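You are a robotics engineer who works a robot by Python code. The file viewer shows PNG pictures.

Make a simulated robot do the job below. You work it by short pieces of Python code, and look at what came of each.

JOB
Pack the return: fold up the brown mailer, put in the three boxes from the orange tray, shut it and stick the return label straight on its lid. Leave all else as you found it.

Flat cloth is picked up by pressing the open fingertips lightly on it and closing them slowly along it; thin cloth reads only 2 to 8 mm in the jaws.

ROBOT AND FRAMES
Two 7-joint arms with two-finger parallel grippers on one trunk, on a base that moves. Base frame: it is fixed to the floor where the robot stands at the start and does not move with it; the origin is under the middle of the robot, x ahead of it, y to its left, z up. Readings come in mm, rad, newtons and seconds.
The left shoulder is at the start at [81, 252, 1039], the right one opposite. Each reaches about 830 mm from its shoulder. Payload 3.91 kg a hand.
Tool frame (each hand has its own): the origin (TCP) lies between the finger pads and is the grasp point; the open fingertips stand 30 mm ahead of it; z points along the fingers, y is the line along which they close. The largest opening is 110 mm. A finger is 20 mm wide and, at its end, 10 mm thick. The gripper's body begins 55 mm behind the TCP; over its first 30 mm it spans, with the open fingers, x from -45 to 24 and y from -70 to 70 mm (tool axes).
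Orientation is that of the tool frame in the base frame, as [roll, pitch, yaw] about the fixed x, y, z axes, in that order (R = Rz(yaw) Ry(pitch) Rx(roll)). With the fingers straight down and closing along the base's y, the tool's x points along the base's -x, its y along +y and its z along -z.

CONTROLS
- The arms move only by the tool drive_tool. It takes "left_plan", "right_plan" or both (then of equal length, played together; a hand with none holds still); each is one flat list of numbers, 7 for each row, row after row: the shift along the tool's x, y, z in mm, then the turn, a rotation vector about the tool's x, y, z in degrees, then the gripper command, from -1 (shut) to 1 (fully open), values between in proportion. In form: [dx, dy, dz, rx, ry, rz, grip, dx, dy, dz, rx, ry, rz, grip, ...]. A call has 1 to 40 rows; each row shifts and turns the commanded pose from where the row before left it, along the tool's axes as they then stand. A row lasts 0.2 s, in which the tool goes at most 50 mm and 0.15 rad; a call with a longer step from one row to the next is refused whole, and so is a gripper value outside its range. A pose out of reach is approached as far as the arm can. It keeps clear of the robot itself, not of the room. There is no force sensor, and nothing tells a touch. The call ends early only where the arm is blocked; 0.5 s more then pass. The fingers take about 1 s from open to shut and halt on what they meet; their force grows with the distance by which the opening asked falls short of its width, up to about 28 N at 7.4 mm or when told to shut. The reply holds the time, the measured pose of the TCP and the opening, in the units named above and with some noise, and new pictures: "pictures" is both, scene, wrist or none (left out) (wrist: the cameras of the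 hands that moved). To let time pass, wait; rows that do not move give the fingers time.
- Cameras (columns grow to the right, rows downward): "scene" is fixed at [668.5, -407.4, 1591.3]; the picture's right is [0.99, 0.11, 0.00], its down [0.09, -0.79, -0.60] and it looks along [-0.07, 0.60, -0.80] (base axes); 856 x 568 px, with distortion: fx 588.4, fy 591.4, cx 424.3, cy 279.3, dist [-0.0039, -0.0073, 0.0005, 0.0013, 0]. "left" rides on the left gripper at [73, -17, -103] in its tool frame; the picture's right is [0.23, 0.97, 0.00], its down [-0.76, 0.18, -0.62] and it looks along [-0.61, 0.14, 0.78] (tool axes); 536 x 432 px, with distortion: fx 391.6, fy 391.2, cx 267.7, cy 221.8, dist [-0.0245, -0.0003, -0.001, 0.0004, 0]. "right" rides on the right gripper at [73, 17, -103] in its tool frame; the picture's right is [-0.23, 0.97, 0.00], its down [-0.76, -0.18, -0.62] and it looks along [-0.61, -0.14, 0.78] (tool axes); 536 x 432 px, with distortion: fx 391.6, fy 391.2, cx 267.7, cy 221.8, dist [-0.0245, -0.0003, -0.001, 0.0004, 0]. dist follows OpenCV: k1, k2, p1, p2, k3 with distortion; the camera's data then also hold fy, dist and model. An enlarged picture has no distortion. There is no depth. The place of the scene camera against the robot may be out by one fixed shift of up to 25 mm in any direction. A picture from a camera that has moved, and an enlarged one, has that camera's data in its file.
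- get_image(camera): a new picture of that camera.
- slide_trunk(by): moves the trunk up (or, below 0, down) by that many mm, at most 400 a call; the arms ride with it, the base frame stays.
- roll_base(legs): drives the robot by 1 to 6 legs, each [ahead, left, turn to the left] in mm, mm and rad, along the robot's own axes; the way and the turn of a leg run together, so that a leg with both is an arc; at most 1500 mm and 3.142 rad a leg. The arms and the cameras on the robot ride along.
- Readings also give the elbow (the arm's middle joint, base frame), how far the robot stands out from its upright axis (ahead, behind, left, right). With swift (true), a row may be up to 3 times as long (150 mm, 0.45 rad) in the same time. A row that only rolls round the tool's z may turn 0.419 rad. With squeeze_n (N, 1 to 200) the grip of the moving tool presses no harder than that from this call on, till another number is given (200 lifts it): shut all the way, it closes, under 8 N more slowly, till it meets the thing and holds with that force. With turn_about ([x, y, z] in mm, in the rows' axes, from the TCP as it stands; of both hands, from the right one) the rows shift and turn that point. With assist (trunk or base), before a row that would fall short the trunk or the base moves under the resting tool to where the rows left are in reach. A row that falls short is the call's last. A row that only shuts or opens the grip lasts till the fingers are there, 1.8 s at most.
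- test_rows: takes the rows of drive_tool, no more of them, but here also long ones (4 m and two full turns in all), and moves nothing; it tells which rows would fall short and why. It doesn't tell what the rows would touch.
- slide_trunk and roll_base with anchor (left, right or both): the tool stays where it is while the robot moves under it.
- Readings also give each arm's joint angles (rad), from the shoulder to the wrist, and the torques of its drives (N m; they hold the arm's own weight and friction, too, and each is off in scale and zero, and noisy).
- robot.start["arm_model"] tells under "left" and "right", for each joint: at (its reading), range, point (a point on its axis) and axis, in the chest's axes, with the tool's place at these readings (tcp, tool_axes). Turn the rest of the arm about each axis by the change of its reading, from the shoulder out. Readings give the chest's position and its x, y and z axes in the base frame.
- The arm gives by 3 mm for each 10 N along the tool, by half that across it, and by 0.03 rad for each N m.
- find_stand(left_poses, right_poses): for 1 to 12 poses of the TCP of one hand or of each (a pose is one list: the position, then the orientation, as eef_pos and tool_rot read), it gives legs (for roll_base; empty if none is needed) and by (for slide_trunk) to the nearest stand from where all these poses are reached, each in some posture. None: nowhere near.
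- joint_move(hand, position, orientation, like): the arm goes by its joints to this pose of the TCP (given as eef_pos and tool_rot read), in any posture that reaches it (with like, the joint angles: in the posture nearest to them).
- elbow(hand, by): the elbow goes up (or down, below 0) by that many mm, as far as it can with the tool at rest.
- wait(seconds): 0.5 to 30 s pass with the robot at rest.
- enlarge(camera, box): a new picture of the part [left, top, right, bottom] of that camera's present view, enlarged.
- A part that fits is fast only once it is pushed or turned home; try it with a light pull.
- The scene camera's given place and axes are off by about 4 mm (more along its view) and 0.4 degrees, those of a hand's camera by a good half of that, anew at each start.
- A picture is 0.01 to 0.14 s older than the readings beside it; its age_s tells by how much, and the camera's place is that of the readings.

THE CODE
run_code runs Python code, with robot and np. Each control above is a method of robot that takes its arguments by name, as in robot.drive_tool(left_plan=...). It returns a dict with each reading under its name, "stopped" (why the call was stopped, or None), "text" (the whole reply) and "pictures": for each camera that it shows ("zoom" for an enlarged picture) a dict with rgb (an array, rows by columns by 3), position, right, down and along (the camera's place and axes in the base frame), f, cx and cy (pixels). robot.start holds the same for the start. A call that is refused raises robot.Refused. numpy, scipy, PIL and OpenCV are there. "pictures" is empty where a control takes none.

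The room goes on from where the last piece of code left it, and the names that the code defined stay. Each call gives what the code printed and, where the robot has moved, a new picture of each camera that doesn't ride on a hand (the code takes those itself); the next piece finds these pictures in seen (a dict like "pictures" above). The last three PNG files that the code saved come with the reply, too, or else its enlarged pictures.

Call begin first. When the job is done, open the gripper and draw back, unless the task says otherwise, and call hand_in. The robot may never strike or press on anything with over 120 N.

Request:
begin()

```text
The code runs in /workdir/runs/start0.
time: 0.0
left_eef_pos: [450.8, 163.8, 951.9]
left_tool_rot: [3.141, 0.003, -3.141]
left_width: 110.0
left_joint angles: [2.04, 0.649, -1.1, 2.012, -1.484, 1.972, -1.784]
left_joint torques: [14.68, 0.08, 7.63, -0.43, -0.01, 0.05, -0.04]
left_elbow: [362.6, 432.1, 1021.3]
right_eef_pos: [585.2, -191.1, 1023.4]
right_tool_rot: [3.14, 0.001, -3.141]
right_width: 110.0
right_joint angles: [2.264, 0.492, -1.19, 1.351, -1.571, 2.011, -2.265]
right_joint torques: [31.53, 0.03, 7.6, -0.72, 0.16, 0.19, -0.2]
right_elbow: [384.0, -386.3, 1082.9]
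trunk travel left (down, up): [-300.0, 214.0]
robot x, y, heading: [2.2, -0.7, 0.003]
stands out: [638.0, 316.0, 506.0, 464.0]
chest position: [64.5, 0.8, 1050.4]
chest axes: [[0.8328, 0.0, -0.5536], [0.0, 1.0, 0.0], [0.5536, 0.0, 0.8328]]
at 0 s; pictures: scene
```

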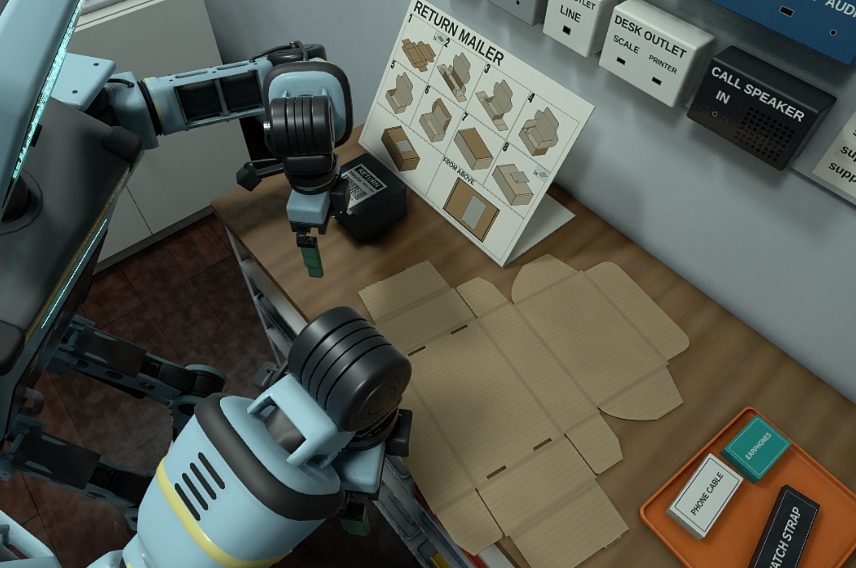

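```python
from PIL import Image
import json
print({k:(v if k not in('pictures','text') else None) for k,v in robot.start.items()})
r=robot.enlarge(camera='scene',box=[350,0,610,270])
Image.fromarray(r['pictures']['zoom']['rgb']).save('card.png')
for c in ('left','right'):
    r=robot.get_image(camera=c)
    Image.fromarray(r['pictures'][c]['rgb']).save(c+'.png')
    print({k:v for k,v in r['pictures'][c].items() if k!='rgb'})
```

```text
{'stopped': None, 'text': None, 'time': 0.0, 'left_eef_pos': [450.8, 163.8, 951.9], 'left_tool_rot': [3.141, 0.003, -3.141], 'left_width': 110.0, 'left_joint angles': [2.04, 0.649, -1.1, 2.012, -1.484, 1.972, -1.784], 'left_joint torques': [14.68, 0.08, 7.63, -0.43, -0.01, 0.05, -0.04], 'left_elbow': [362.6, 432.1, 1021.3], 'right_eef_pos': [585.2, -191.1, 1023.4], 'right_tool_rot': [3.14, 0.001, -3.141], 'right_width': 110.0, 'right_joint angles': [2.264, 0.492, -1.19, 1.351, -1.571, 2.011, -2.265], 'right_joint torques': [31.53, 0.03, 7.6, -0.72, 0.16, 0.19, -0.2], 'right_elbow': [384.0, -386.3, 1082.9], 'trunk travel left (down, up)': [-300.0, 214.0], 'robot x, y, heading': [2.2, -0.7, 0.003], 'stands out': [638.0, 316.0, 506.0, 464.0], 'chest position': [64.5, 0.8, 1050.4], 'chest axes': [[0.8328, 0.0, -0.5536], [0.0, 1.0, 0.0], [0.5536, 0.0, 0.8328]], 'pictures': None, 'arm_model': {'left': {'at': [2.04081, 0.64961, -1.09973, 2.01167, -1.48283, 1.97152, -1.7839], 'range': [[-1.15192, 2.96706], [-0.40143, 2.56563], [-2.56563, 2.56563], [0.03491, 2.51327], [-2.86234, 2.86234], [-2.00713, 2.00713], [-3.00197, 3.00197]], 'point': [[20.0, 182.0, 0.0], [20.0, 252.0, 0.0], [90.9, 312.4, 36.0], [264.5, 432.0, 139.5], [282.0, 350.9, 200.1], [270.6, 162.9, 290.5], [301.1, 162.9, 244.8]], 'axis': [[0.0, -1.0, 0.0], [-0.453, 0.0, 0.8915], [-0.7099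, -0.6049, -0.3607], [0.6484, -0.3613, -0.6701], [0.0542, 0.8999, -0.4328], [0.8134, 0.2116, 0.5418], [-0.5544, 0.0002, 0.8322]], 'slides': [False, False, False, False, False, False, False], 'tcp': [376.0, 162.9, 132.4], 'tool_axes': [[-0.8322, -0.0002, -0.5544], [0.0, 1.0, -0.0002], [0.5544, -0.0002, -0.8322]]}, 'right': {'at': [2.26352, 0.49306, -1.19119, 1.35106, -1.5708, 2.00992, -2.26561], 'range': [[-1.15192, 2.96706], [-0.40143, 2.56563], [-2.56563, 2.56563], [0.03491, 2.51327], [-2.86234, 2.86234], [-2.00713, 2.00713], [-3.00197, 3.00197]], 'point': [[20.0, -182.0, 0.0], [20.0, -252.0, 0.0], [87.7, -299.3, 56.2], [248.6, -385.0, 204.2], [292.1, -335.8, 283.3], [343.6, -190.6, 424.3], [374.1, -190.6, 378.6]], 'axis': [[0.0, -1.0, 0.0], [0.6387, 0.0, -0.7695], [0.6778, -0.4733, 0.5626], [-0.7282, -0.3265, 0.6026], [0.2469, 0.6953, 0.675], [-0.6394, 0.6403, -0.4257], [0.5541, -0.0002, -0.8324]], 'slides': [False, False, False, False, False, False, False], 'tcp': [448.9, -190.6, 266.2], 'tool_axes': [[-0.8324, 0.0, -0.5541], [0.0001, 1.0, -0.0001], [0.5541, -0.0002, -0.8324]]}}}
{'position': array([ 377.6,  143.6, 1055.2]), 'right': array([-2.278e-01,  9.737e-01, -5.000e-04]), 'down': array([0.7609, 0.1783, 0.6238]), 'along': array([ 0.6076,  0.1418, -0.7816]), 'f': 391.6, 'cx': 267.7, 'cy': 221.8, 'fy': 391.2, 'dist': array([-0.0245, -0.0003, -0.001 ,  0.0004,  0.    ]), 'model': 'radial', 'age_s': 0.044}
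{'position': array([ 512. , -172.7, 1125.4]), 'right': array([0.2266, 0.9739, 0.0012]), 'down': array([ 0.7612, -0.1779,  0.6237]), 'along': array([ 0.6077, -0.1404, -0.7816]), 'f': 391.6, 'cx': 267.7, 'cy': 221.8, 'fy': 391.2, 'dist': array([-0.0245, -0.0003, -0.001 ,  0.0004,  0.    ]), 'model': 'radial', 'age_s': 0.021}
at 0 s; pictures: card.png, left.png, right.png
```

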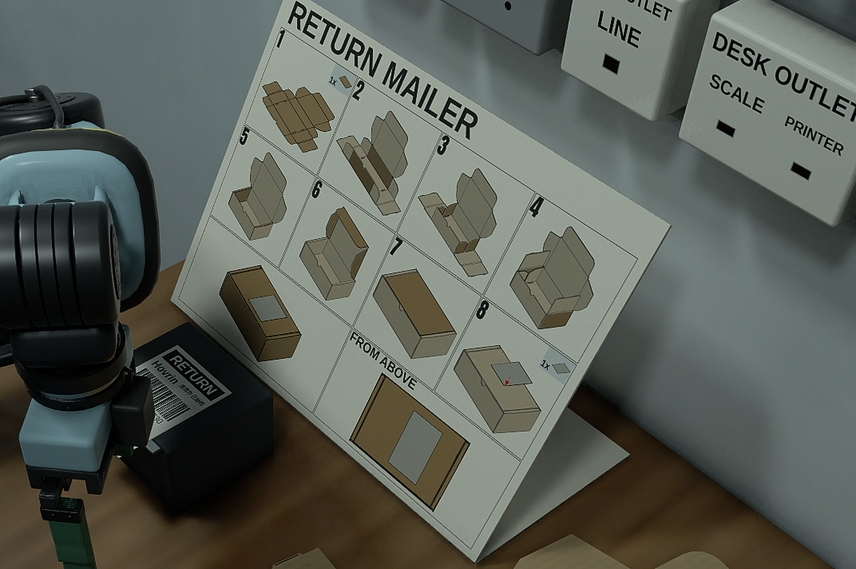

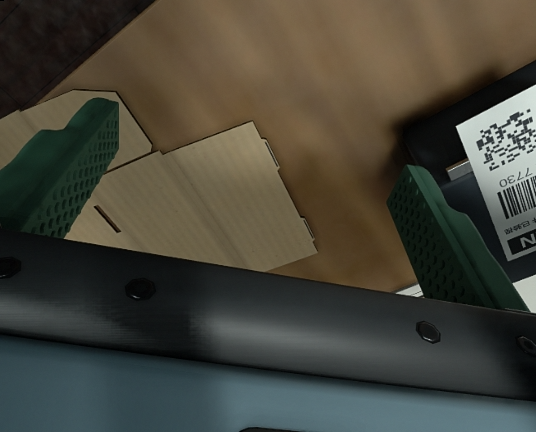

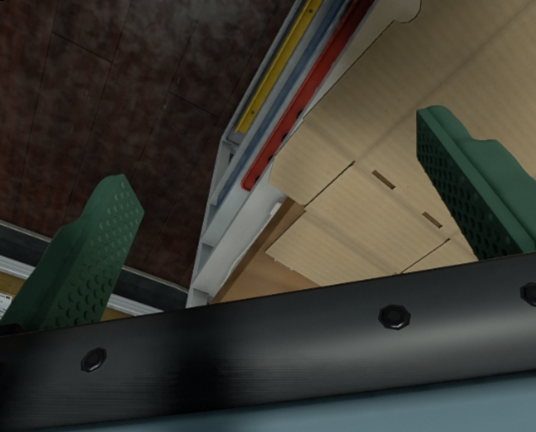

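```python
import cv2
def save(a,n): Image.fromarray(a).save(n)
def zoom(cam,box,n):
    r=robot.enlarge(camera=cam,box=list(box)); save(r['pictures']['zoom']['rgb'],n); return r['pictures']['zoom']
zoom('scene',[385,20,505,125],'a.png')
zoom('scene',[460,60,580,170],'b.png')
zoom('scene',[375,90,545,250],'c.png')
```

```text
at 0 s; pictures: a.png, b.png, c.png
```

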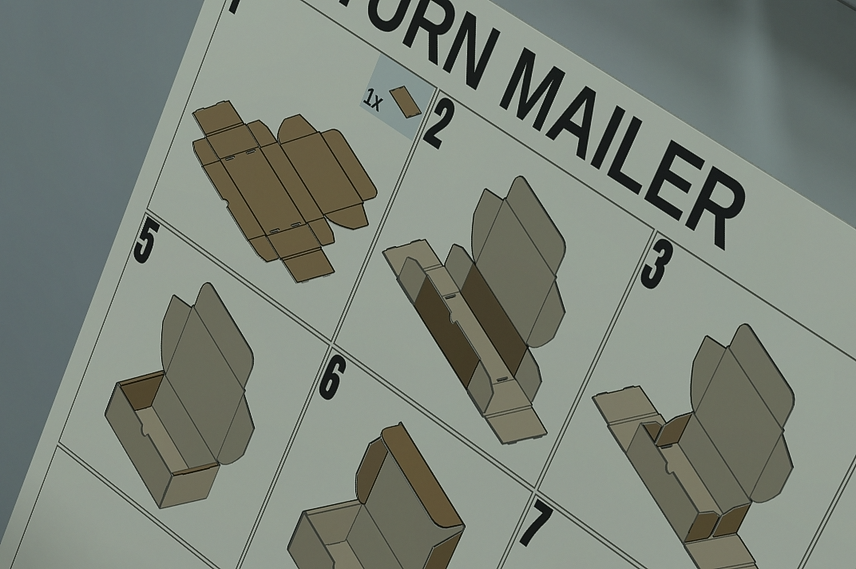

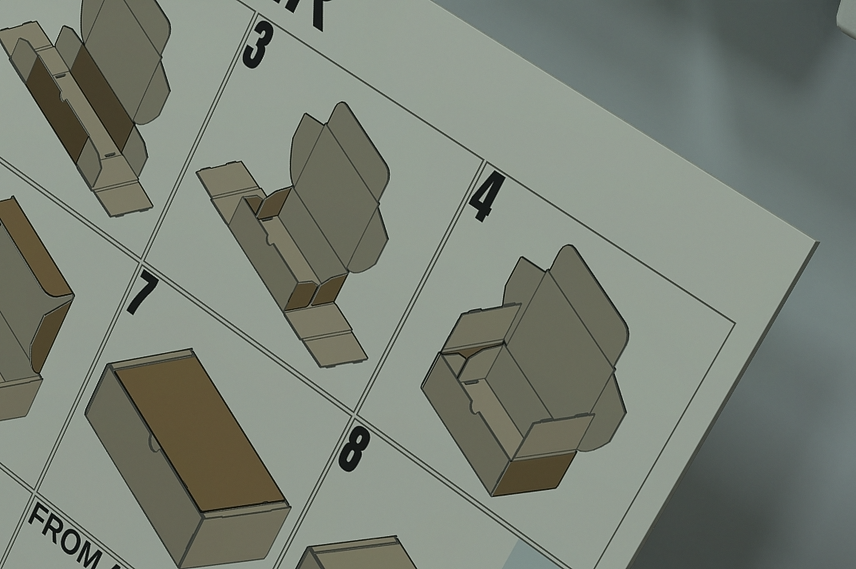

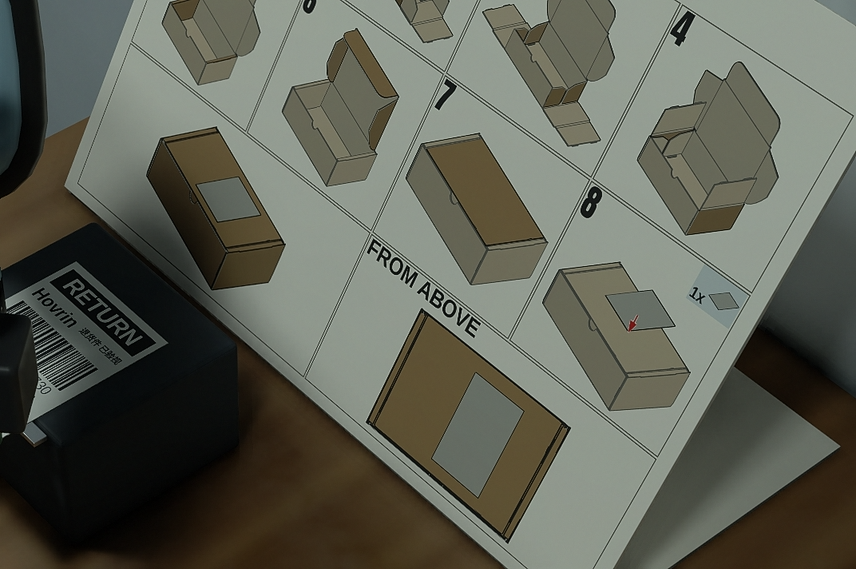

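```python
zoom('scene',[340,230,720,568],'a.png')
zoom('scene',[320,135,430,250],'b.png')
zoom('scene',[620,390,856,568],'c.png')
```

```text
at 0 s; pictures: a.png, b.png, c.png
```

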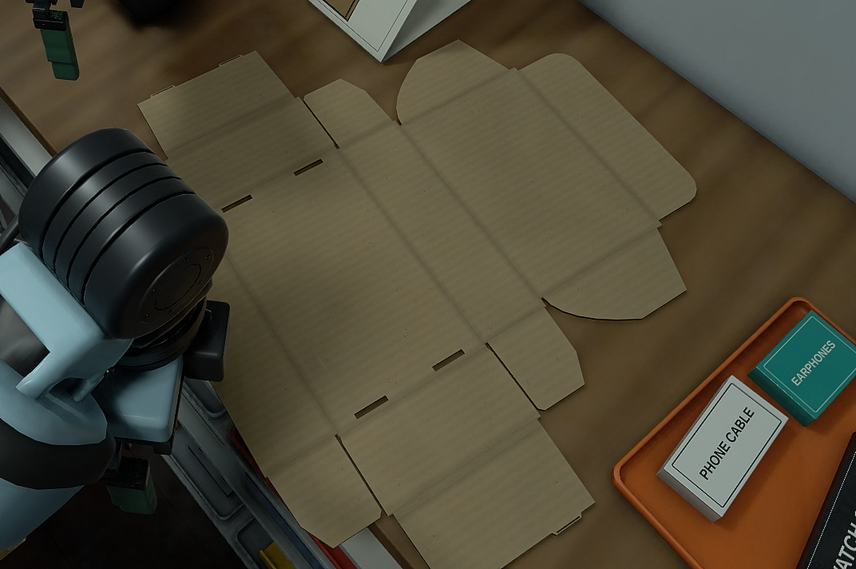

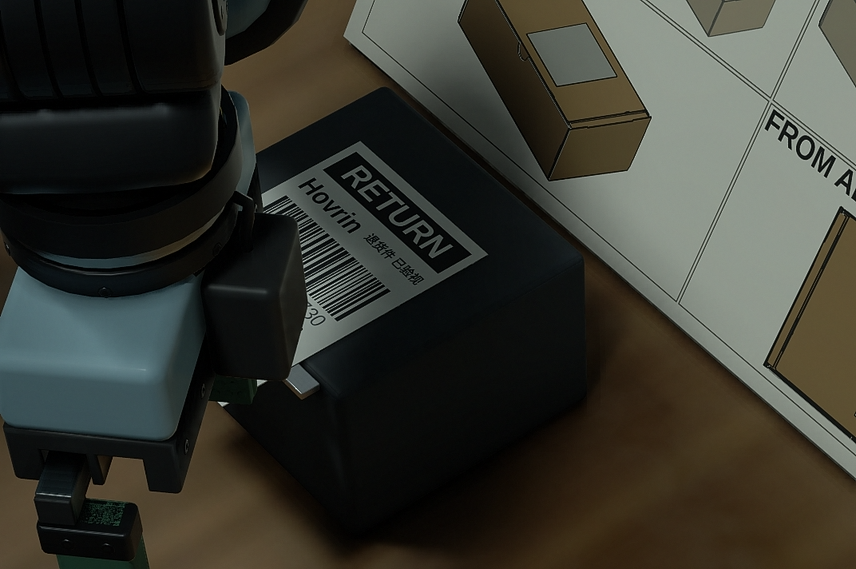

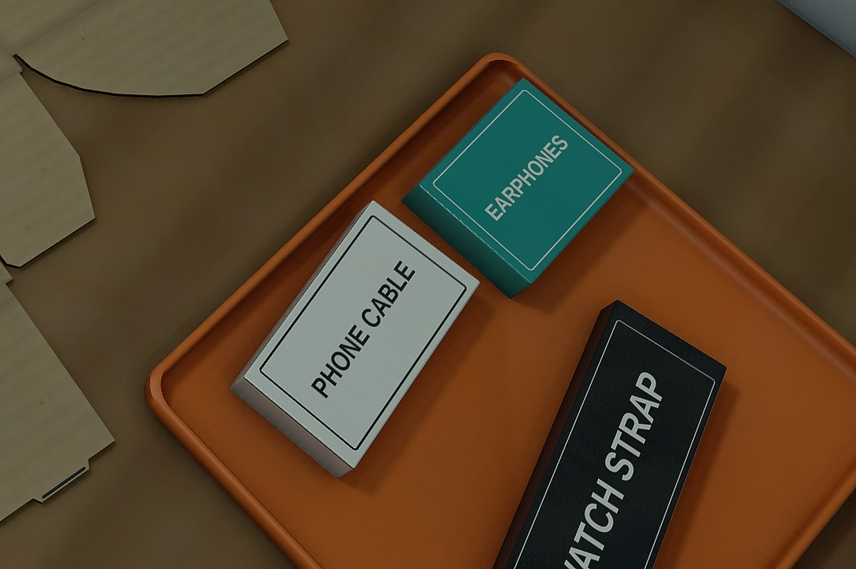

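```python
from scipy.spatial.transform import Rotation as Rot
import time
np.set_printoptions(precision=1,suppress=True,linewidth=160)
def ray(p,u,v):
    fx=p['f']; fy=p.get('fy',fx)
    if 'dist' in p and p['dist'] is not None:
        K=np.array([[fx,0,p['cx']],[0,fy,p['cy']],[0,0,1.]])
        x,y=cv2.undistortPoints(np.array([[[u,v]]],float),K,np.array(p['dist'],float))[0,0]
    else: x,y=(u-p['cx'])/fx,(v-p['cy'])/fy
    d=np.array(p['along'])+x*np.array(p['right'])+y*np.array(p['down'])
    return np.array(p['position'],float),d/np.linalg.norm(d)
def onz(p,u,v,z):
    o,d=ray(p,u,v); return o+d*(z-o[2])/d[2]
def proj(p,X):
    X=np.atleast_2d(np.array(X,float))-np.array(p['position'])
    M=np.array([p['right'],p['down'],p['along']])
    c=X@np.linalg.inv(M)
    fx=p['f']; fy=p.get('fy',fx)
    x=c[:,0]/c[:,2]; y=c[:,1]/c[:,2]
    if 'dist' in p and p['dist'] is not None:
        k1,k2,p1,p2,k3=p['dist']; r2=x*x+y*y; s=1+k1*r2+k2*r2*r2+k3*r2**3
        x,y=x*s+2*p1*x*y+p2*(r2+2*x*x), y*s+p1*(r2+2*y*y)+2*p2*x*y
    return np.stack([fx*x+p['cx'],fy*y+p['cy']],1)
def tri(obs):
    A=np.zeros((3,3));b=np.zeros(3);rs=[]
    for p,u,v in obs:
        o,d=ray(p,u,v);P=np.eye(3)-np.outer(d,d);A+=P;b+=P@o;rs.append((o,P))
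    X=np.linalg.solve(A,b)
    return X,[round(float(np.linalg.norm(P@(X-o))),1) for o,P in rs]
def pic(c): return robot.get_image(camera=c)['pictures'][c]
S=pic('scene');L=pic('left');Rr=pic('right')
print({k:v for k,v in S.items() if k!='rgb'})
print(tri([(S,429,261),(L,316,253)]))
print(tri([(S,359,292),(L,254,121)]))
print(tri([(S,497,471),(Rr,384,180)]))
print(tri([(S,542,444),(Rr,432,220)]))
print(tri([(S,417,350),(L,107,219)]))
```

```text
{'position': array([ 668.5, -407.4, 1591.3]), 'right': array([1. , 0.1, 0. ]), 'down': array([ 0.1, -0.8, -0.6]), 'along': array([-0.1,  0.6, -0.8]), 'f': 588.4, 'cx': 424.3, 'cy': 279.3, 'fy': 591.4, 'dist': array([-0., -0.,  0.,  0.,  0.]), 'model': 'radial', 'age_s': 0.046}
(array([605.4, 239.3, 790.8]), [4.2, 4.2])
(array([495. , 159.6, 787.2]), [2.2, 2.2])
(array([ 737.5, -115.2,  798.1]), [7.6, 7.6])
(array([797.2, -70.1, 801.6]), [8.7, 8.7])
(array([606.4,  55.6, 794.3]), [2.5, 2.5])
at 0 s; pictures: none, as the robot has not moved
```

```python
np.set_printoptions(precision=3,suppress=True,linewidth=160)
def ortho(p,z,x0,x1,y0,y1,s=1.0,grid=50,T=None):
    # image: up = +x, left=+y  (in frame T: 4x4 frame->base)
    xs=np.arange(x1,x0,-1/s); ys=np.arange(y1,y0,-1/s)
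    Y,X=np.meshgrid(ys,xs)
    P=np.stack([X.ravel(),Y.ravel(),np.full(X.size,z)],1)
    if T is not None: P=P@T[:3,:3].T+T[:3,3]
    uv=proj(p,P).reshape(X.shape+(2,)).astype(np.float32)
    im=cv2.remap(p['rgb'],uv[...,0],uv[...,1],cv2.INTER_CUBIC)
    im=np.clip(im.astype(float)*1.4,0,255).astype(np.uint8)
    if grid:
        for x in np.arange(np.ceil(x0/grid)*grid,x1,grid):
            r=int((x1-x)*s); cv2.line(im,(0,r),(8,r),(0,255,255),1); cv2.putText(im,str(int(x)),(10,r+4),0,0.35,(0,255,255),1)
            for y in np.arange(np.ceil(y0/grid)*grid,y1,grid):
                cv2.circle(im,(int((y1-y)*s),r),1,(0,255,255),-1)
        for y in np.arange(np.ceil(y0/grid)*grid,y1,grid):
            c=int((y1-y)*s); cv2.line(im,(c,0),(c,8),(0,255,255),1); cv2.putText(im,str(int(y)),(c-10,20),0,0.35,(0,255,255),1)
    return im
save(ortho(S,790,150,1350,-500,700,0.8,100),'a.png')
```

```text
at 0 s; pictures: a.png
```

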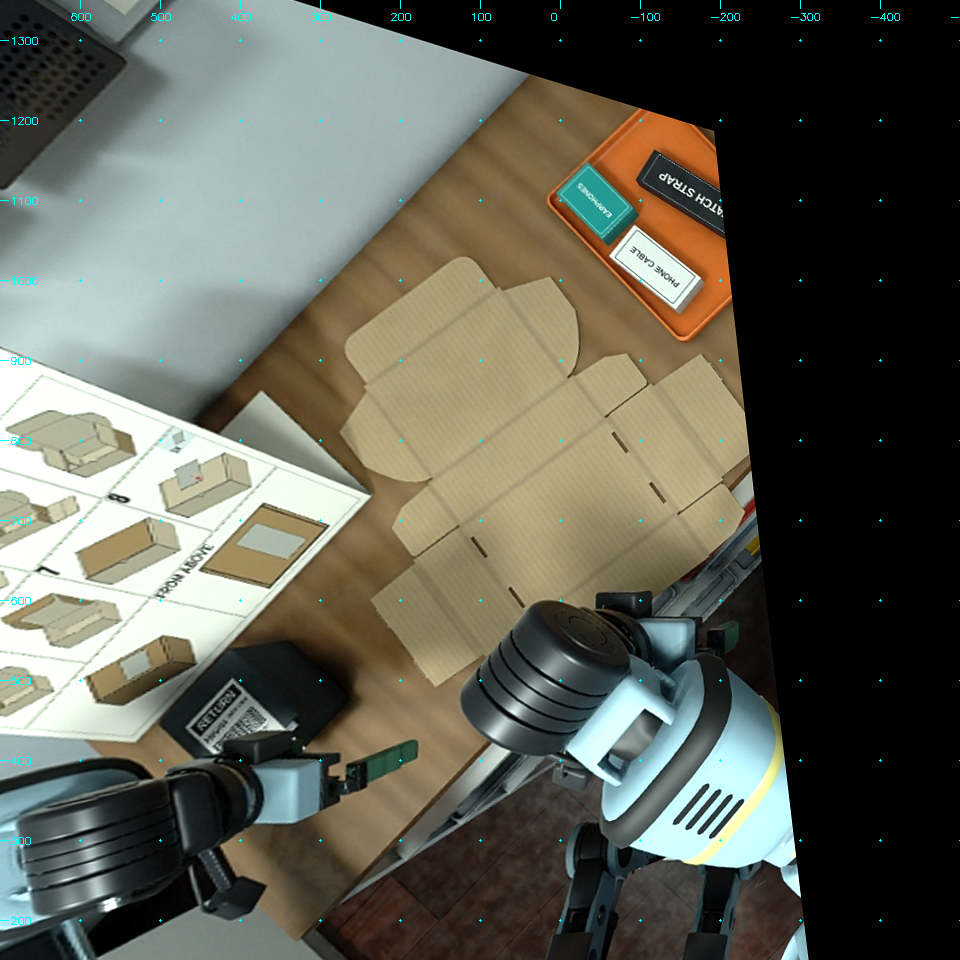

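```python
def R_of(rpy): return Rot.from_euler('xyz',rpy).as_matrix()
def rpy_of(R): return Rot.from_matrix(R).as_euler('xyz')
last=dict(robot.start)
cmd={}; grip={'left':1.0,'right':1.0}
def meas(h): return np.array(last[h+'_eef_pos'],float),R_of(last[h+'_tool_rot'])
def sync(hs=('left','right')):
    for h in hs: cmd[h]=meas(h)
sync()
def upd(r):
    global last
    last=r; return r
def status():
    for h in ('left','right'):
        p,R=meas(h); print(h,p.round(1),'err',(p-cmd[h][0]).round(1),'rerr',np.degrees(Rot.from_matrix(R@cmd[h][1].T).as_rotvec()).round(1),'w',last[h+'_width'],'q',last[h+'_joint angles'])
r=upd(robot.slide_trunk(by=150)); print(r['text']); sync()
r=upd(robot.drive_tool(right_plan=[40,-25,0,0,0,0,1]*6,left_plan=[15,0,0,0,0,0,1]*6)); print(r['text']); sync()
```

```text
time: 2.4
left_eef_pos: [450.9, 162.4, 1100.2]
left_tool_rot: [3.141, 0.001, -3.141]
left_width: 110.0
left_joint angles: [1.794, 0.607, -1.082, 1.89, -1.555, 1.993, -1.883]
left_joint torques: [15.55, -0.16, 8.15, 0.02, 0.03, 0.12, 0.01]
left_elbow: [333.6, 420.9, 1165.8]
right_eef_pos: [586.3, -191.1, 1172.2]
right_tool_rot: [3.14, 0.001, -3.141]
right_width: 110.0
right_joint angles: [2.079, 0.426, -1.257, 1.164, -1.595, 1.965, -2.388]
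right_joint torques: [32.98, 0.31, 7.54, -0.41, 0.09, 0.26, -0.14]
right_elbow: [358.3, -362.0, 1245.0]
trunk travel left (down, up): [-450.0, 64.0]
robot x, y, heading: [2.3, -0.7, 0.003]
stands out: [638.0, 280.0, 494.0, 441.0]
chest position: [29.0, -0.1, 1197.9]
chest axes: [[0.9345, 0.0, -0.3561], [0.0, 1.0, 0.0001], [0.3561, 0.0, 0.9345]]
time: 4.1
left_eef_pos: [359.8, 162.4, 1101.7]
left_tool_rot: [3.141, 0.005, -3.139]
left_width: 110.0
left_joint angles: [2.046, 0.759, -1.344, 2.218, -1.323, 1.761, -1.649]
left_joint torques: [12.44, -1.39, 7.08, -2.16, 0.05, 0.16, -0.04]
left_elbow: [307.7, 460.1, 1226.0]
right_eef_pos: [345.0, -341.0, 1170.3]
right_tool_rot: [3.14, 0.005, -3.141]
right_width: 110.0
right_joint angles: [2.356, 1.271, -1.457, 2.166, -1.164, 1.913, -2.168]
right_joint torques: [16.99, -3.29, 6.76, -4.52, 0.23, 0.17, -0.15]
right_elbow: [162.9, -559.6, 1247.5]
left joints allow a turn about the tool's z of: [1.396, -4.712]
right joints allow a turn about the tool's z of: [5.236, -0.873]
trunk travel left (down, up): [-450.0, 64.0]
robot x, y, heading: [2.1, -0.7, 0.003]
stands out: [409.0, 280.0, 529.0, 630.0]
chest position: [28.3, -0.9, 1198.5]
chest axes: [[0.9347, 0.0001, -0.3554], [-0.0001, 1.0, 0.0001], [0.3554, -0.0001, 0.9347]]
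at 4 s; pictures: scene
```

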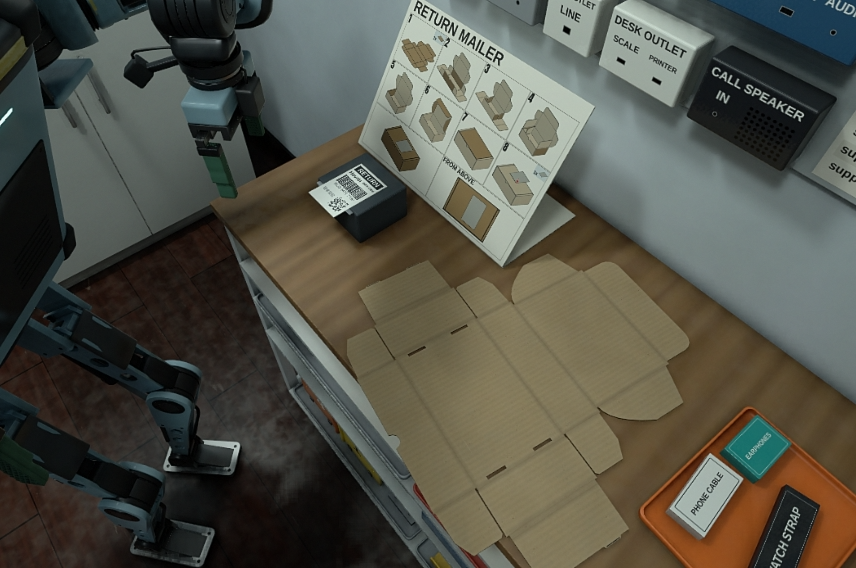

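```python
S0=pic('scene')
Z1=zoom('scene',[335,245,565,400],'a.png')
Z2=zoom('scene',[385,410,645,568],'b.png')
Z3=zoom('scene',[295,140,425,250],'c.png')
Z4=robot.enlarge(camera='scene',box=[470,245,730,430])['pictures']['zoom']
Z0=robot.enlarge(camera='scene',box=[340,240,700,568])['pictures']['zoom']
L0=pic('left');R0=pic('right')
print({k:v for k,v in Z1.items() if k!='rgb'})
```

```text
{'position': array([ 668.5, -407.4, 1591.3]), 'right': array([0.994, 0.113, 0.   ]), 'down': array([ 0.09 , -0.793, -0.603]), 'along': array([-0.068,  0.599, -0.798]), 'f': 2167.5, 'cx': 333.5, 'cy': 125.8, 'age_s': 0.023}
at 4 s; pictures: a.png, b.png, c.png
```

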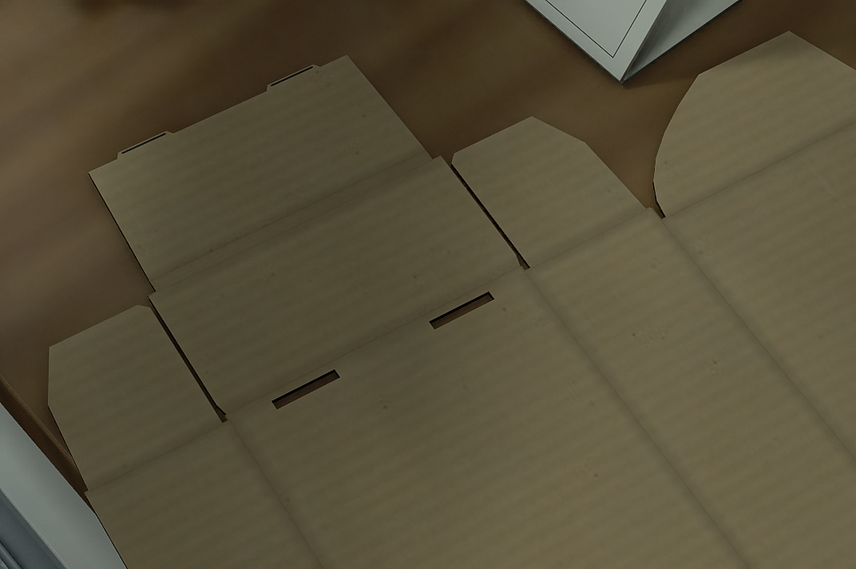

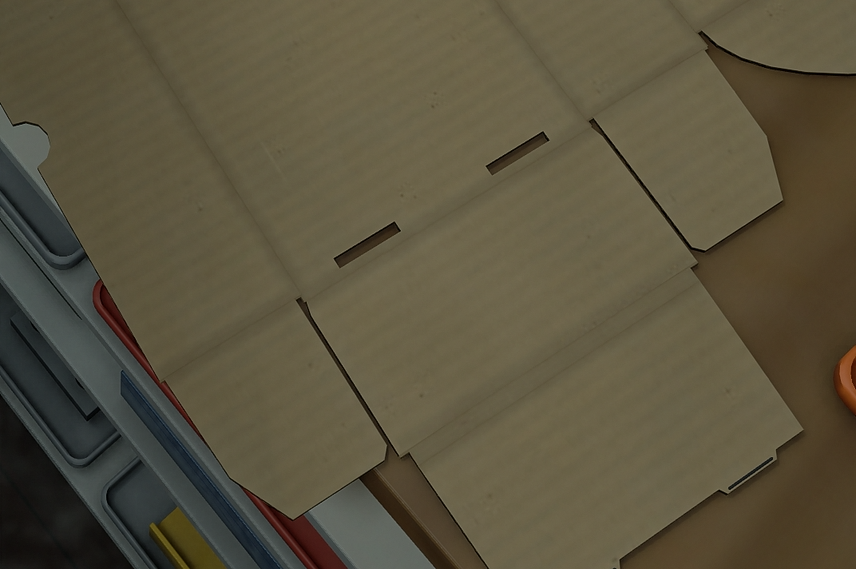

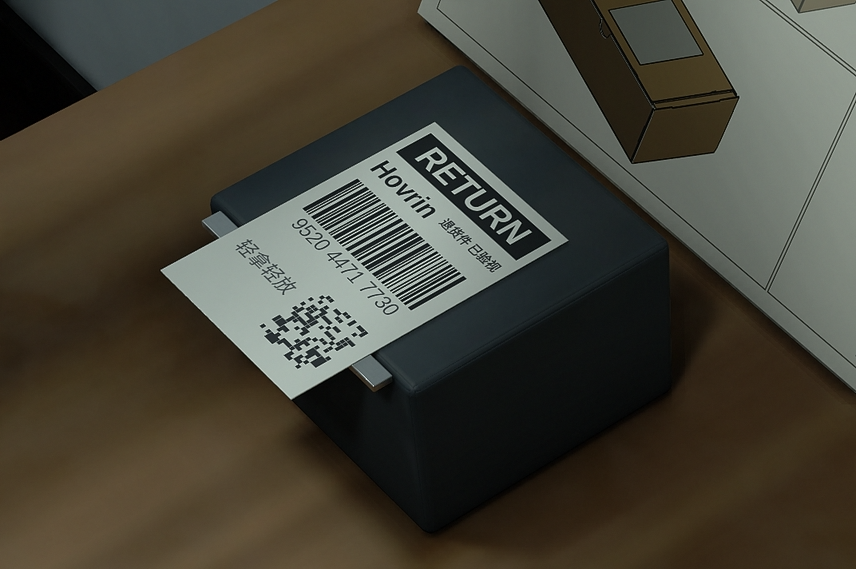

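```python
save(Z4['rgb'],'a.png');save(L0['rgb'],'b.png');save(R0['rgb'],'c.png')
```

```text
at 4 s; pictures: a.png, b.png, c.png
```

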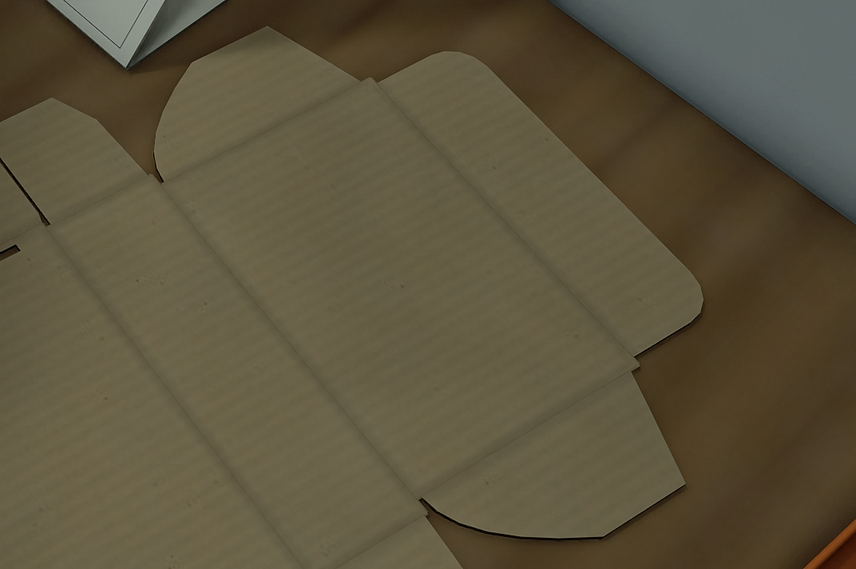

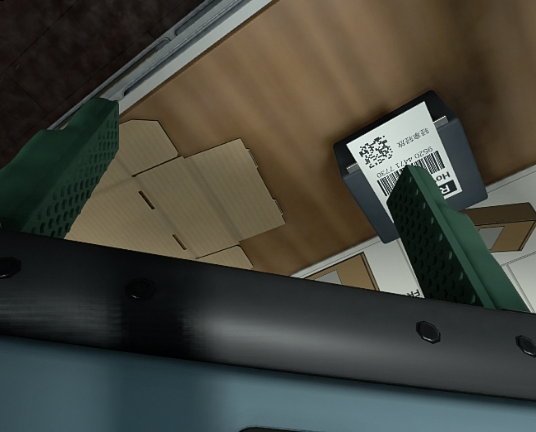

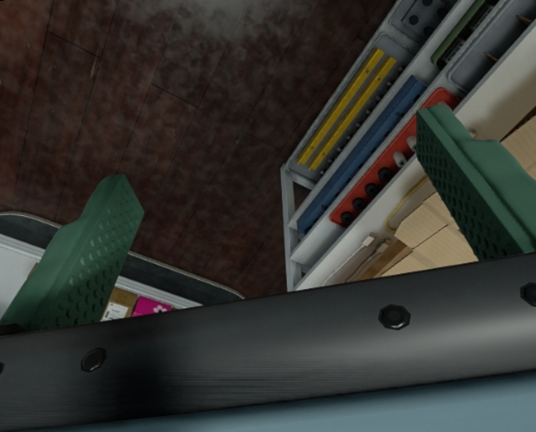

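```python
for uv in [(0,213),(60,222),(150,258),(245,297),(287,292),(285,168)]:
    print(uv,[onz(R0,*uv,z).round(0) for z in (0,400,790)])
zoom('right',[0,130,330,380],'a.png')
```

```text
(0, 213) [array([  973., -1622.,     0.]), array([  753., -1214.,   400.]), array([ 538., -817.,  790.])]
(60, 222) [array([ 1073., -1402.,     0.]), array([  821., -1064.,   400.]), array([ 576., -734.,  790.])]
(150, 258) [array([ 1354., -1118.,     0.]), array([1014., -869.,  400.]), array([ 683., -626.,  790.])]
(245, 297) [array([1710., -770.,    0.]), array([1259., -630.,  400.]), array([ 818., -493.,  790.])]
(287, 292) [array([1721., -560.,    0.]), array([1266., -486.,  400.]), array([ 823., -414.,  790.])]
(285, 168) [array([1033., -430.,    0.]), array([ 794., -397.,  400.]), array([ 561., -364.,  790.])]
at 4 s; pictures: a.png
```

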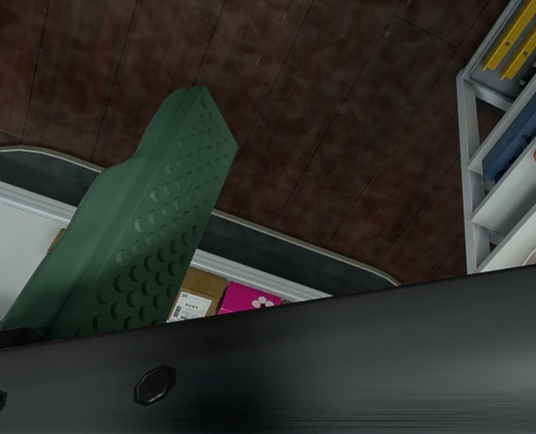

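```python
zt=790
slots=[onz(Z1,306,389,zt),onz(Z1,462,311,zt),onz(Z2,367,244,zt),onz(Z2,517,153,zt)]
print(np.array(slots))
c=np.mean(slots,0); v=(slots[0]+slots[1]-slots[2]-slots[3]); v/=np.linalg.norm(v)
u=np.array([v[1],-v[0],0]); print(c,u,np.degrees(np.arctan2(u[1],u[0])))
def frame(c,yaw):
    T=np.eye(4);T[:3,:3]=Rot.from_euler('z',yaw).as_matrix();T[:3,3]=c;return T
TM=frame(c,np.arctan2(u[1],u[0]))
def toM(X,T=None):
    T=TM if T is None else T
    return (np.array(X)-T[:3,3])@T[:3,:3]
pts={'Z1':(Z1,[(89,174),(348,55),(118,153),(170,130),(267,86),(315,64),(155,291),(149,296),(433,159),(441,156),(225,420),(527,268),(85,491),(49,403),(49,347),(139,305),(453,155),(532,117),(585,142),(646,208),(663,218),(653,180),(699,74),(789,31),(272,402),(335,370),(339,377),(276,409)]),
'Z2':(Z2,[(300,298),(591,120),(160,383),(230,479),(293,518),(386,460),(400,457),(409,455),(697,263),(691,269),(803,430),(776,460),(727,494),(706,251),(783,201),(767,134),(708,51),(700,32),(13,124),(39,168),(49,143)]),
'Z4':(Z4,[(162,182),(267,26),(361,81),(371,77),(378,83),(445,51),(485,64),(699,284),(692,322),(634,357),(639,367),(631,372),(685,485),(604,537),(421,498)])}
for k,(p,l) in pts.items():
    print(k)
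    for q in l: print('  ',q,toM(onz(p,*q,zt))[:2].round(1))
save(ortho(S0,0,-220,420,-420,420,1.2,50,TM),'a.png')
```

```text
[[ 604.548   53.874  790.   ]
 [ 667.345  100.213  790.   ]
 [ 735.438 -121.718  790.   ]
 [ 797.789  -75.181  790.   ]]
[701.28  -10.703 790.   ] [0.802 0.597 0.   ] 36.670299088515534
Z1
   (89, 174) [-68.6 257. ]
   (348, 55) [ 68.7 257.7]
   (118, 153) [-51.8 261. ]
   (170, 130) [-25.1 260.7]
   (267, 86) [ 26.3 260.7]
   (315, 64) [ 52.4 260.8]
   (155, 291) [-71.7 185.6]
   (149, 296) [-75.2 184.7]
   (433, 159) [ 71.3 185.3]
   (441, 156) [ 75.4 184.9]
   (225, 420) [-75.9 113.7]
   (527, 268) [ 75.8 113.7]
   (85, 491) [-141.4  113.5]
   (49, 403) [-136.2  158.3]
   (49, 347) [-124.3  183.2]
   (139, 305) [-81.1 182.7]
   (453, 155) [ 80.5 182.6]
   (532, 117) [123.9 182.7]
   (585, 142) [137.  158.3]
   (646, 208) [139.8 113.7]
   (663, 218) [143.3 105.4]
   (653, 180) [151.6 124.9]
   (699, 74) [206.  164.4]
   (789, 31) [258.8 164.1]
   (272, 402) [-54.6 111.3]
   (335, 370) [-23.7 111.4]
   (339, 377) [-24.  107.6]
   (276, 409) [-54.8 107.5]
Z2
   (300, 298) [ -75.2 -114. ]
   (591, 120) [  75.6 -113.6]
   (160, 383) [-141.9 -114. ]
   (230, 479) [-136.8 -158.5]
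   (293, 518) [-123.3 -182.6]
   (386, 460) [ -80.5 -183.2]
   (400, 457) [ -75.2 -185.1]
   (409, 455) [ -71.7 -186.2]
   (697, 263) [  74.7 -184.7]
   (691, 269) [  70.9 -185.4]
   (803, 430) [  67.6 -256.6]
   (776, 460) [  50.9 -259.8]
   (727, 494) [  26.2 -259.7]
   (706, 251) [  81.2 -182.7]
   (783, 201) [ 123.2 -182.7]
   (767, 134) [ 137.2 -156.8]
   (708, 51) [ 140.5 -114.3]
   (700, 32) [ 143.4 -105.5]
   (13, 124) [-141.7   10.8]
   (39, 168) [-141.3  -12.1]
   (49, 143) [-132.3   -4.5]
Z4
   (162, 182) [143.6 105.8]
   (267, 26) [258.6 164.2]
   (361, 81) [279.6 105.9]
   (371, 77) [286.2 105.3]
   (378, 83) [286.9 100.1]
   (445, 51) [334.4  98.9]
   (485, 64) [347.6  80.3]
   (699, 284) [345.3 -85.4]
   (692, 322) [ 325.7 -100. ]
   (634, 357) [ 285.8 -100.1]
   (639, 367) [ 283.9 -105.5]
   (631, 372) [ 278.4 -105.6]
   (685, 485) [ 257.  -163.6]
   (604, 537) [ 204.9 -163.8]
   (421, 498) [ 143.7 -105.4]
at 4 s; pictures: a.png
```

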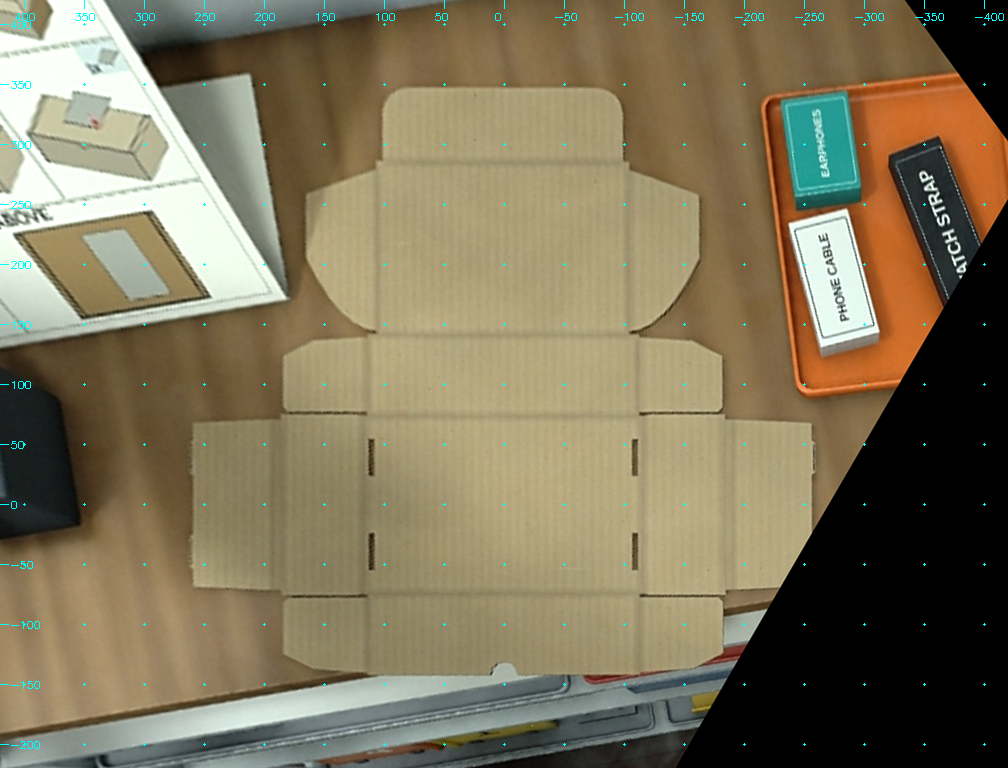

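```python
e1=onz(S0,222,222,zt);e2=onz(S0,345,364,zt);e3=onz(Z2,420,550,zt)
print(e1,e2,e3, np.degrees(np.arctan2(*(e3-e1)[[1,0]]))+90)
r=upd(robot.roll_base(legs=[[327,-400,0],[0,0,0.80]])); print(r['text']); sync()
```

```text
[214.467 283.421 790.   ] [497.238  18.872 790.   ] [ 760.022 -236.619  790.   ] 46.371691466480655
time: 10.3
left_eef_pos: [461.0, -29.6, 1101.2]
left_tool_rot: [-3.141, 0.003, -2.344]
left_width: 110.0
left_joint angles: [2.046, 0.759, -1.344, 2.217, -1.323, 1.761, -1.651]
left_joint torques: [13.6, -0.98, 6.68, -1.83, -0.02, 0.09, -0.06]
left_elbow: [210.2, 140.9, 1225.5]
right_eef_pos: [810.9, -391.4, 1170.9]
right_tool_rot: [-3.141, 0.002, -2.344]
right_width: 110.0
right_joint angles: [2.356, 1.267, -1.457, 2.162, -1.162, 1.916, -2.166]
right_joint torques: [16.81, -2.61, 6.98, -4.45, 0.0, 0.13, -0.28]
right_elbow: [839.3, -673.3, 1245.2]
trunk travel left (down, up): [-449.0, 66.0]
robot x, y, heading: [324.2, -402.6, 0.802]
stands out: [409.0, 280.0, 529.0, 630.0]
chest position: [345.3, -380.1, 1197.6]
chest axes: [[0.6528, 0.6689, -0.3556], [-0.7157, 0.6984, 0.0001], [0.2485, 0.2544, 0.9346]]
at 10 s; pictures: scene
```

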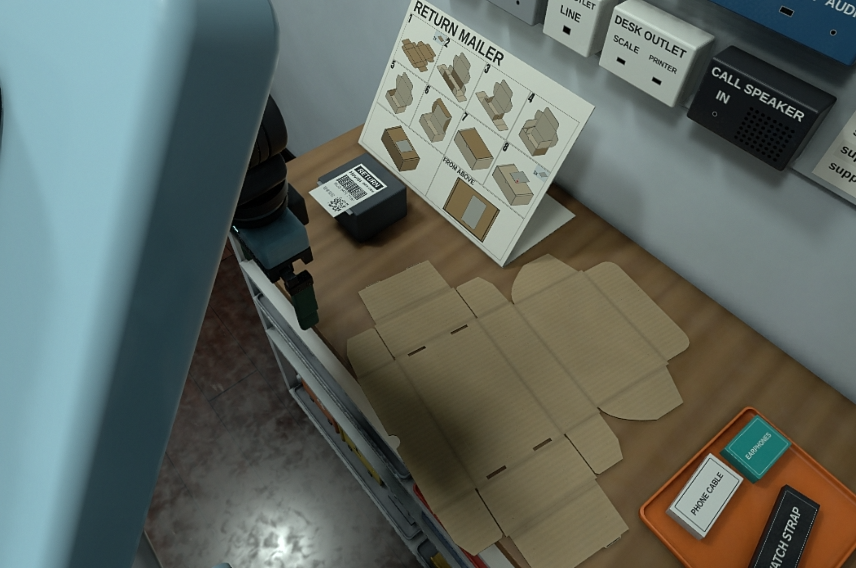

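```python
TD=frame([606.6,-81.2,790],np.radians(46.37))
W=TD.copy()   # working frame
def toB(p,T=None):
    T=W if T is None else T
    return np.array(p,float)@T[:3,:3].T+T[:3,3]
def toW(p,T=None):
    T=W if T is None else T
    return (np.array(p,float)-T[:3,3])@T[:3,:3]
def ori(z,y):
    z=np.array(z,float);z/=np.linalg.norm(z);y=np.array(y,float);y=y-z*(y@z);y/=np.linalg.norm(y)
    return np.stack([np.cross(y,z),y,z],1)
def rot(axis,deg):
    a={'x':[1,0,0],'y':[0,1,0],'z':[0,0,1]}.get(axis) if isinstance(axis,str) else axis
    a=np.array(a,float);return Rot.from_rotvec(a/np.linalg.norm(a)*np.radians(deg)).as_matrix()
DOWN=ori([0,0,-1],[0,1,0])
def cur(h,m=False):
    p,R=meas(h) if m else cmd[h]
    return toW(p),W[:3,:3].T@R
def build(wps,step,rstep):
    # wps: list of dict hand->(p,R,g) in W (None keeps)
    hs=[h for h in('left','right') if any(h in w for w in wps)]
    st={h:(cmd[h][0].copy(),cmd[h][1].copy(),grip[h]) for h in hs}
    rows={h:[] for h in hs}; poses={h:[] for h in hs}
    for w in wps:
        tg={};n=w.get('n',1)
        for h in hs:
            p,R,g=(list(w[h])+[None,None])[:3] if h in w else (None,None,None)
            p=st[h][0] if p is None else toB(p); R=st[h][1] if R is None else W[:3,:3]@R; g=st[h][2] if g is None else g
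            rv=Rot.from_matrix(st[h][1].T@R).as_rotvec()
            tg[h]=(p,rv,g)
            n=max(n,int(np.ceil(np.linalg.norm(p-st[h][0])/w.get('step',step)-1e-6)),int(np.ceil(np.degrees(np.linalg.norm(rv))/w.get('rstep',rstep)-1e-6)))
        for h in hs:
            p0,R0_,g0=st[h];p,rv,g=tg[h];pp,Rp=p0,R0_
            for i in range(1,n+1):
                pi=p0+(p-p0)*i/n;Ri=R0_@Rot.from_rotvec(rv*i/n).as_matrix()
                rows[h].append(list(Rp.T@(pi-pp))+list(np.degrees(rv/n))+[g]);poses[h].append((pi,Ri,g));pp,Rp=pi,Ri
            st[h]=(pp,Rp,g)
    return rows,poses
def run(wps,step=30,rstep=7,quiet=False,**kw):
    rows,poses=build(wps,step,rstep);N=len(next(iter(rows.values())))
    for i in range(0,N,40):
        a={h+'_plan':[float(x) for r in rows[h][i:i+40] for x in r] for h in rows}
        r=upd(robot.drive_tool(**a,**kw))
        for h in rows:
            p,R,g=poses[h][min(i+40,N)-1];cmd[h]=(p,R);grip[h]=g
        if r['stopped']:
            print('STOPPED',r['stopped']);sync(list(rows));st();raise RuntimeError('stopped')
    if not quiet: st(list(rows))
    return r
def st(hs=('left','right')):
    for h in hs:
        p,R=cur(h,True);pc,Rc=cur(h)
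        print(h[0],'tcp',p.round(1),'tip',(p+30*R[:,2]).round(1),'err',(p-pc).round(1),'rerr',np.degrees(Rot.from_matrix(R@Rc.T).as_rotvec()).round(1),'w',last[h+'_width'],'q',np.round(last[h+'_joint angles'],2))
def test(wps,step=200,rstep=30):
    rows,poses=build(wps,step,rstep)
    r=robot.test_rows(**{h+'_plan':[float(x) for q in rows[h] for x in q] for h in rows});print(r['text']);return r
def mv(h,p=None,R=None,g=None,**kw): return run([{h:(p,R,g)}],**kw)
def G(w): return float(np.clip(w/55-1,-1,1))
st()
views=[]
run([{'left':([-20,130,170],DOWN),'right':([-20,-150,170],DOWN)}])
views+= [pic('left'),pic('right')]
run([{'left':([60,110,110],DOWN),'right':([60,-130,110],DOWN)}])
views+= [pic('left'),pic('right')]
save(np.vstack([np.hstack([views[0]['rgb'],views[1]['rgb']]),np.hstack([views[2]['rgb'],views[3]['rgb']])]),'a.png')
```

```text
l tcp [-63.1 141.  311.2] tip [-63.  141.  281.2] err [0. 0. 0.] rerr [0. 0. 0.] w 110.0 q [ 2.05  0.76 -1.34  2.22 -1.32  1.76 -1.65]
r tcp [ -83.6 -361.9  380.9] tip [ -83.5 -361.9  350.9] err [0. 0. 0.] rerr [0. 0. 0.] w 110.0 q [ 2.36  1.27 -1.46  2.16 -1.16  1.92 -2.17]
l tcp [-20.5 130.2 170.5] tip [-20.5 130.2 140.5] err [-0.5  0.2  0.5] rerr [-0.1  0.1 -0.2] w 110.0 q [ 1.77  0.71 -1.52  2.09 -1.7   1.58 -1.76]
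r tcp [ -20.4 -148.8  170.2] tip [ -20.4 -148.9  140.2] err [-0.4  1.2  0.2] rerr [-0.3  0.  -0.2] w 110.0 q [ 1.93  0.63 -1.71  2.05 -1.63  1.45 -1.72]
l tcp [ 59.4 110.8 110.8] tip [ 59.4 110.8  80.8] err [-0.6  0.8  0.8] rerr [-0.1  0.2 -0.2] w 110.0 q [ 1.71  0.56 -1.58  1.72 -1.77  1.48 -1.96]
r tcp [  61.  -128.9  111.1] tip [  61.  -129.1   81.1] err [1.  1.1 1.1] rerr [-0.3  0.1 -0.2] w 110.0 q [ 1.83  0.47 -1.74  1.67 -1.69  1.37 -1.93]
at 14 s; pictures: scene, a.png
```

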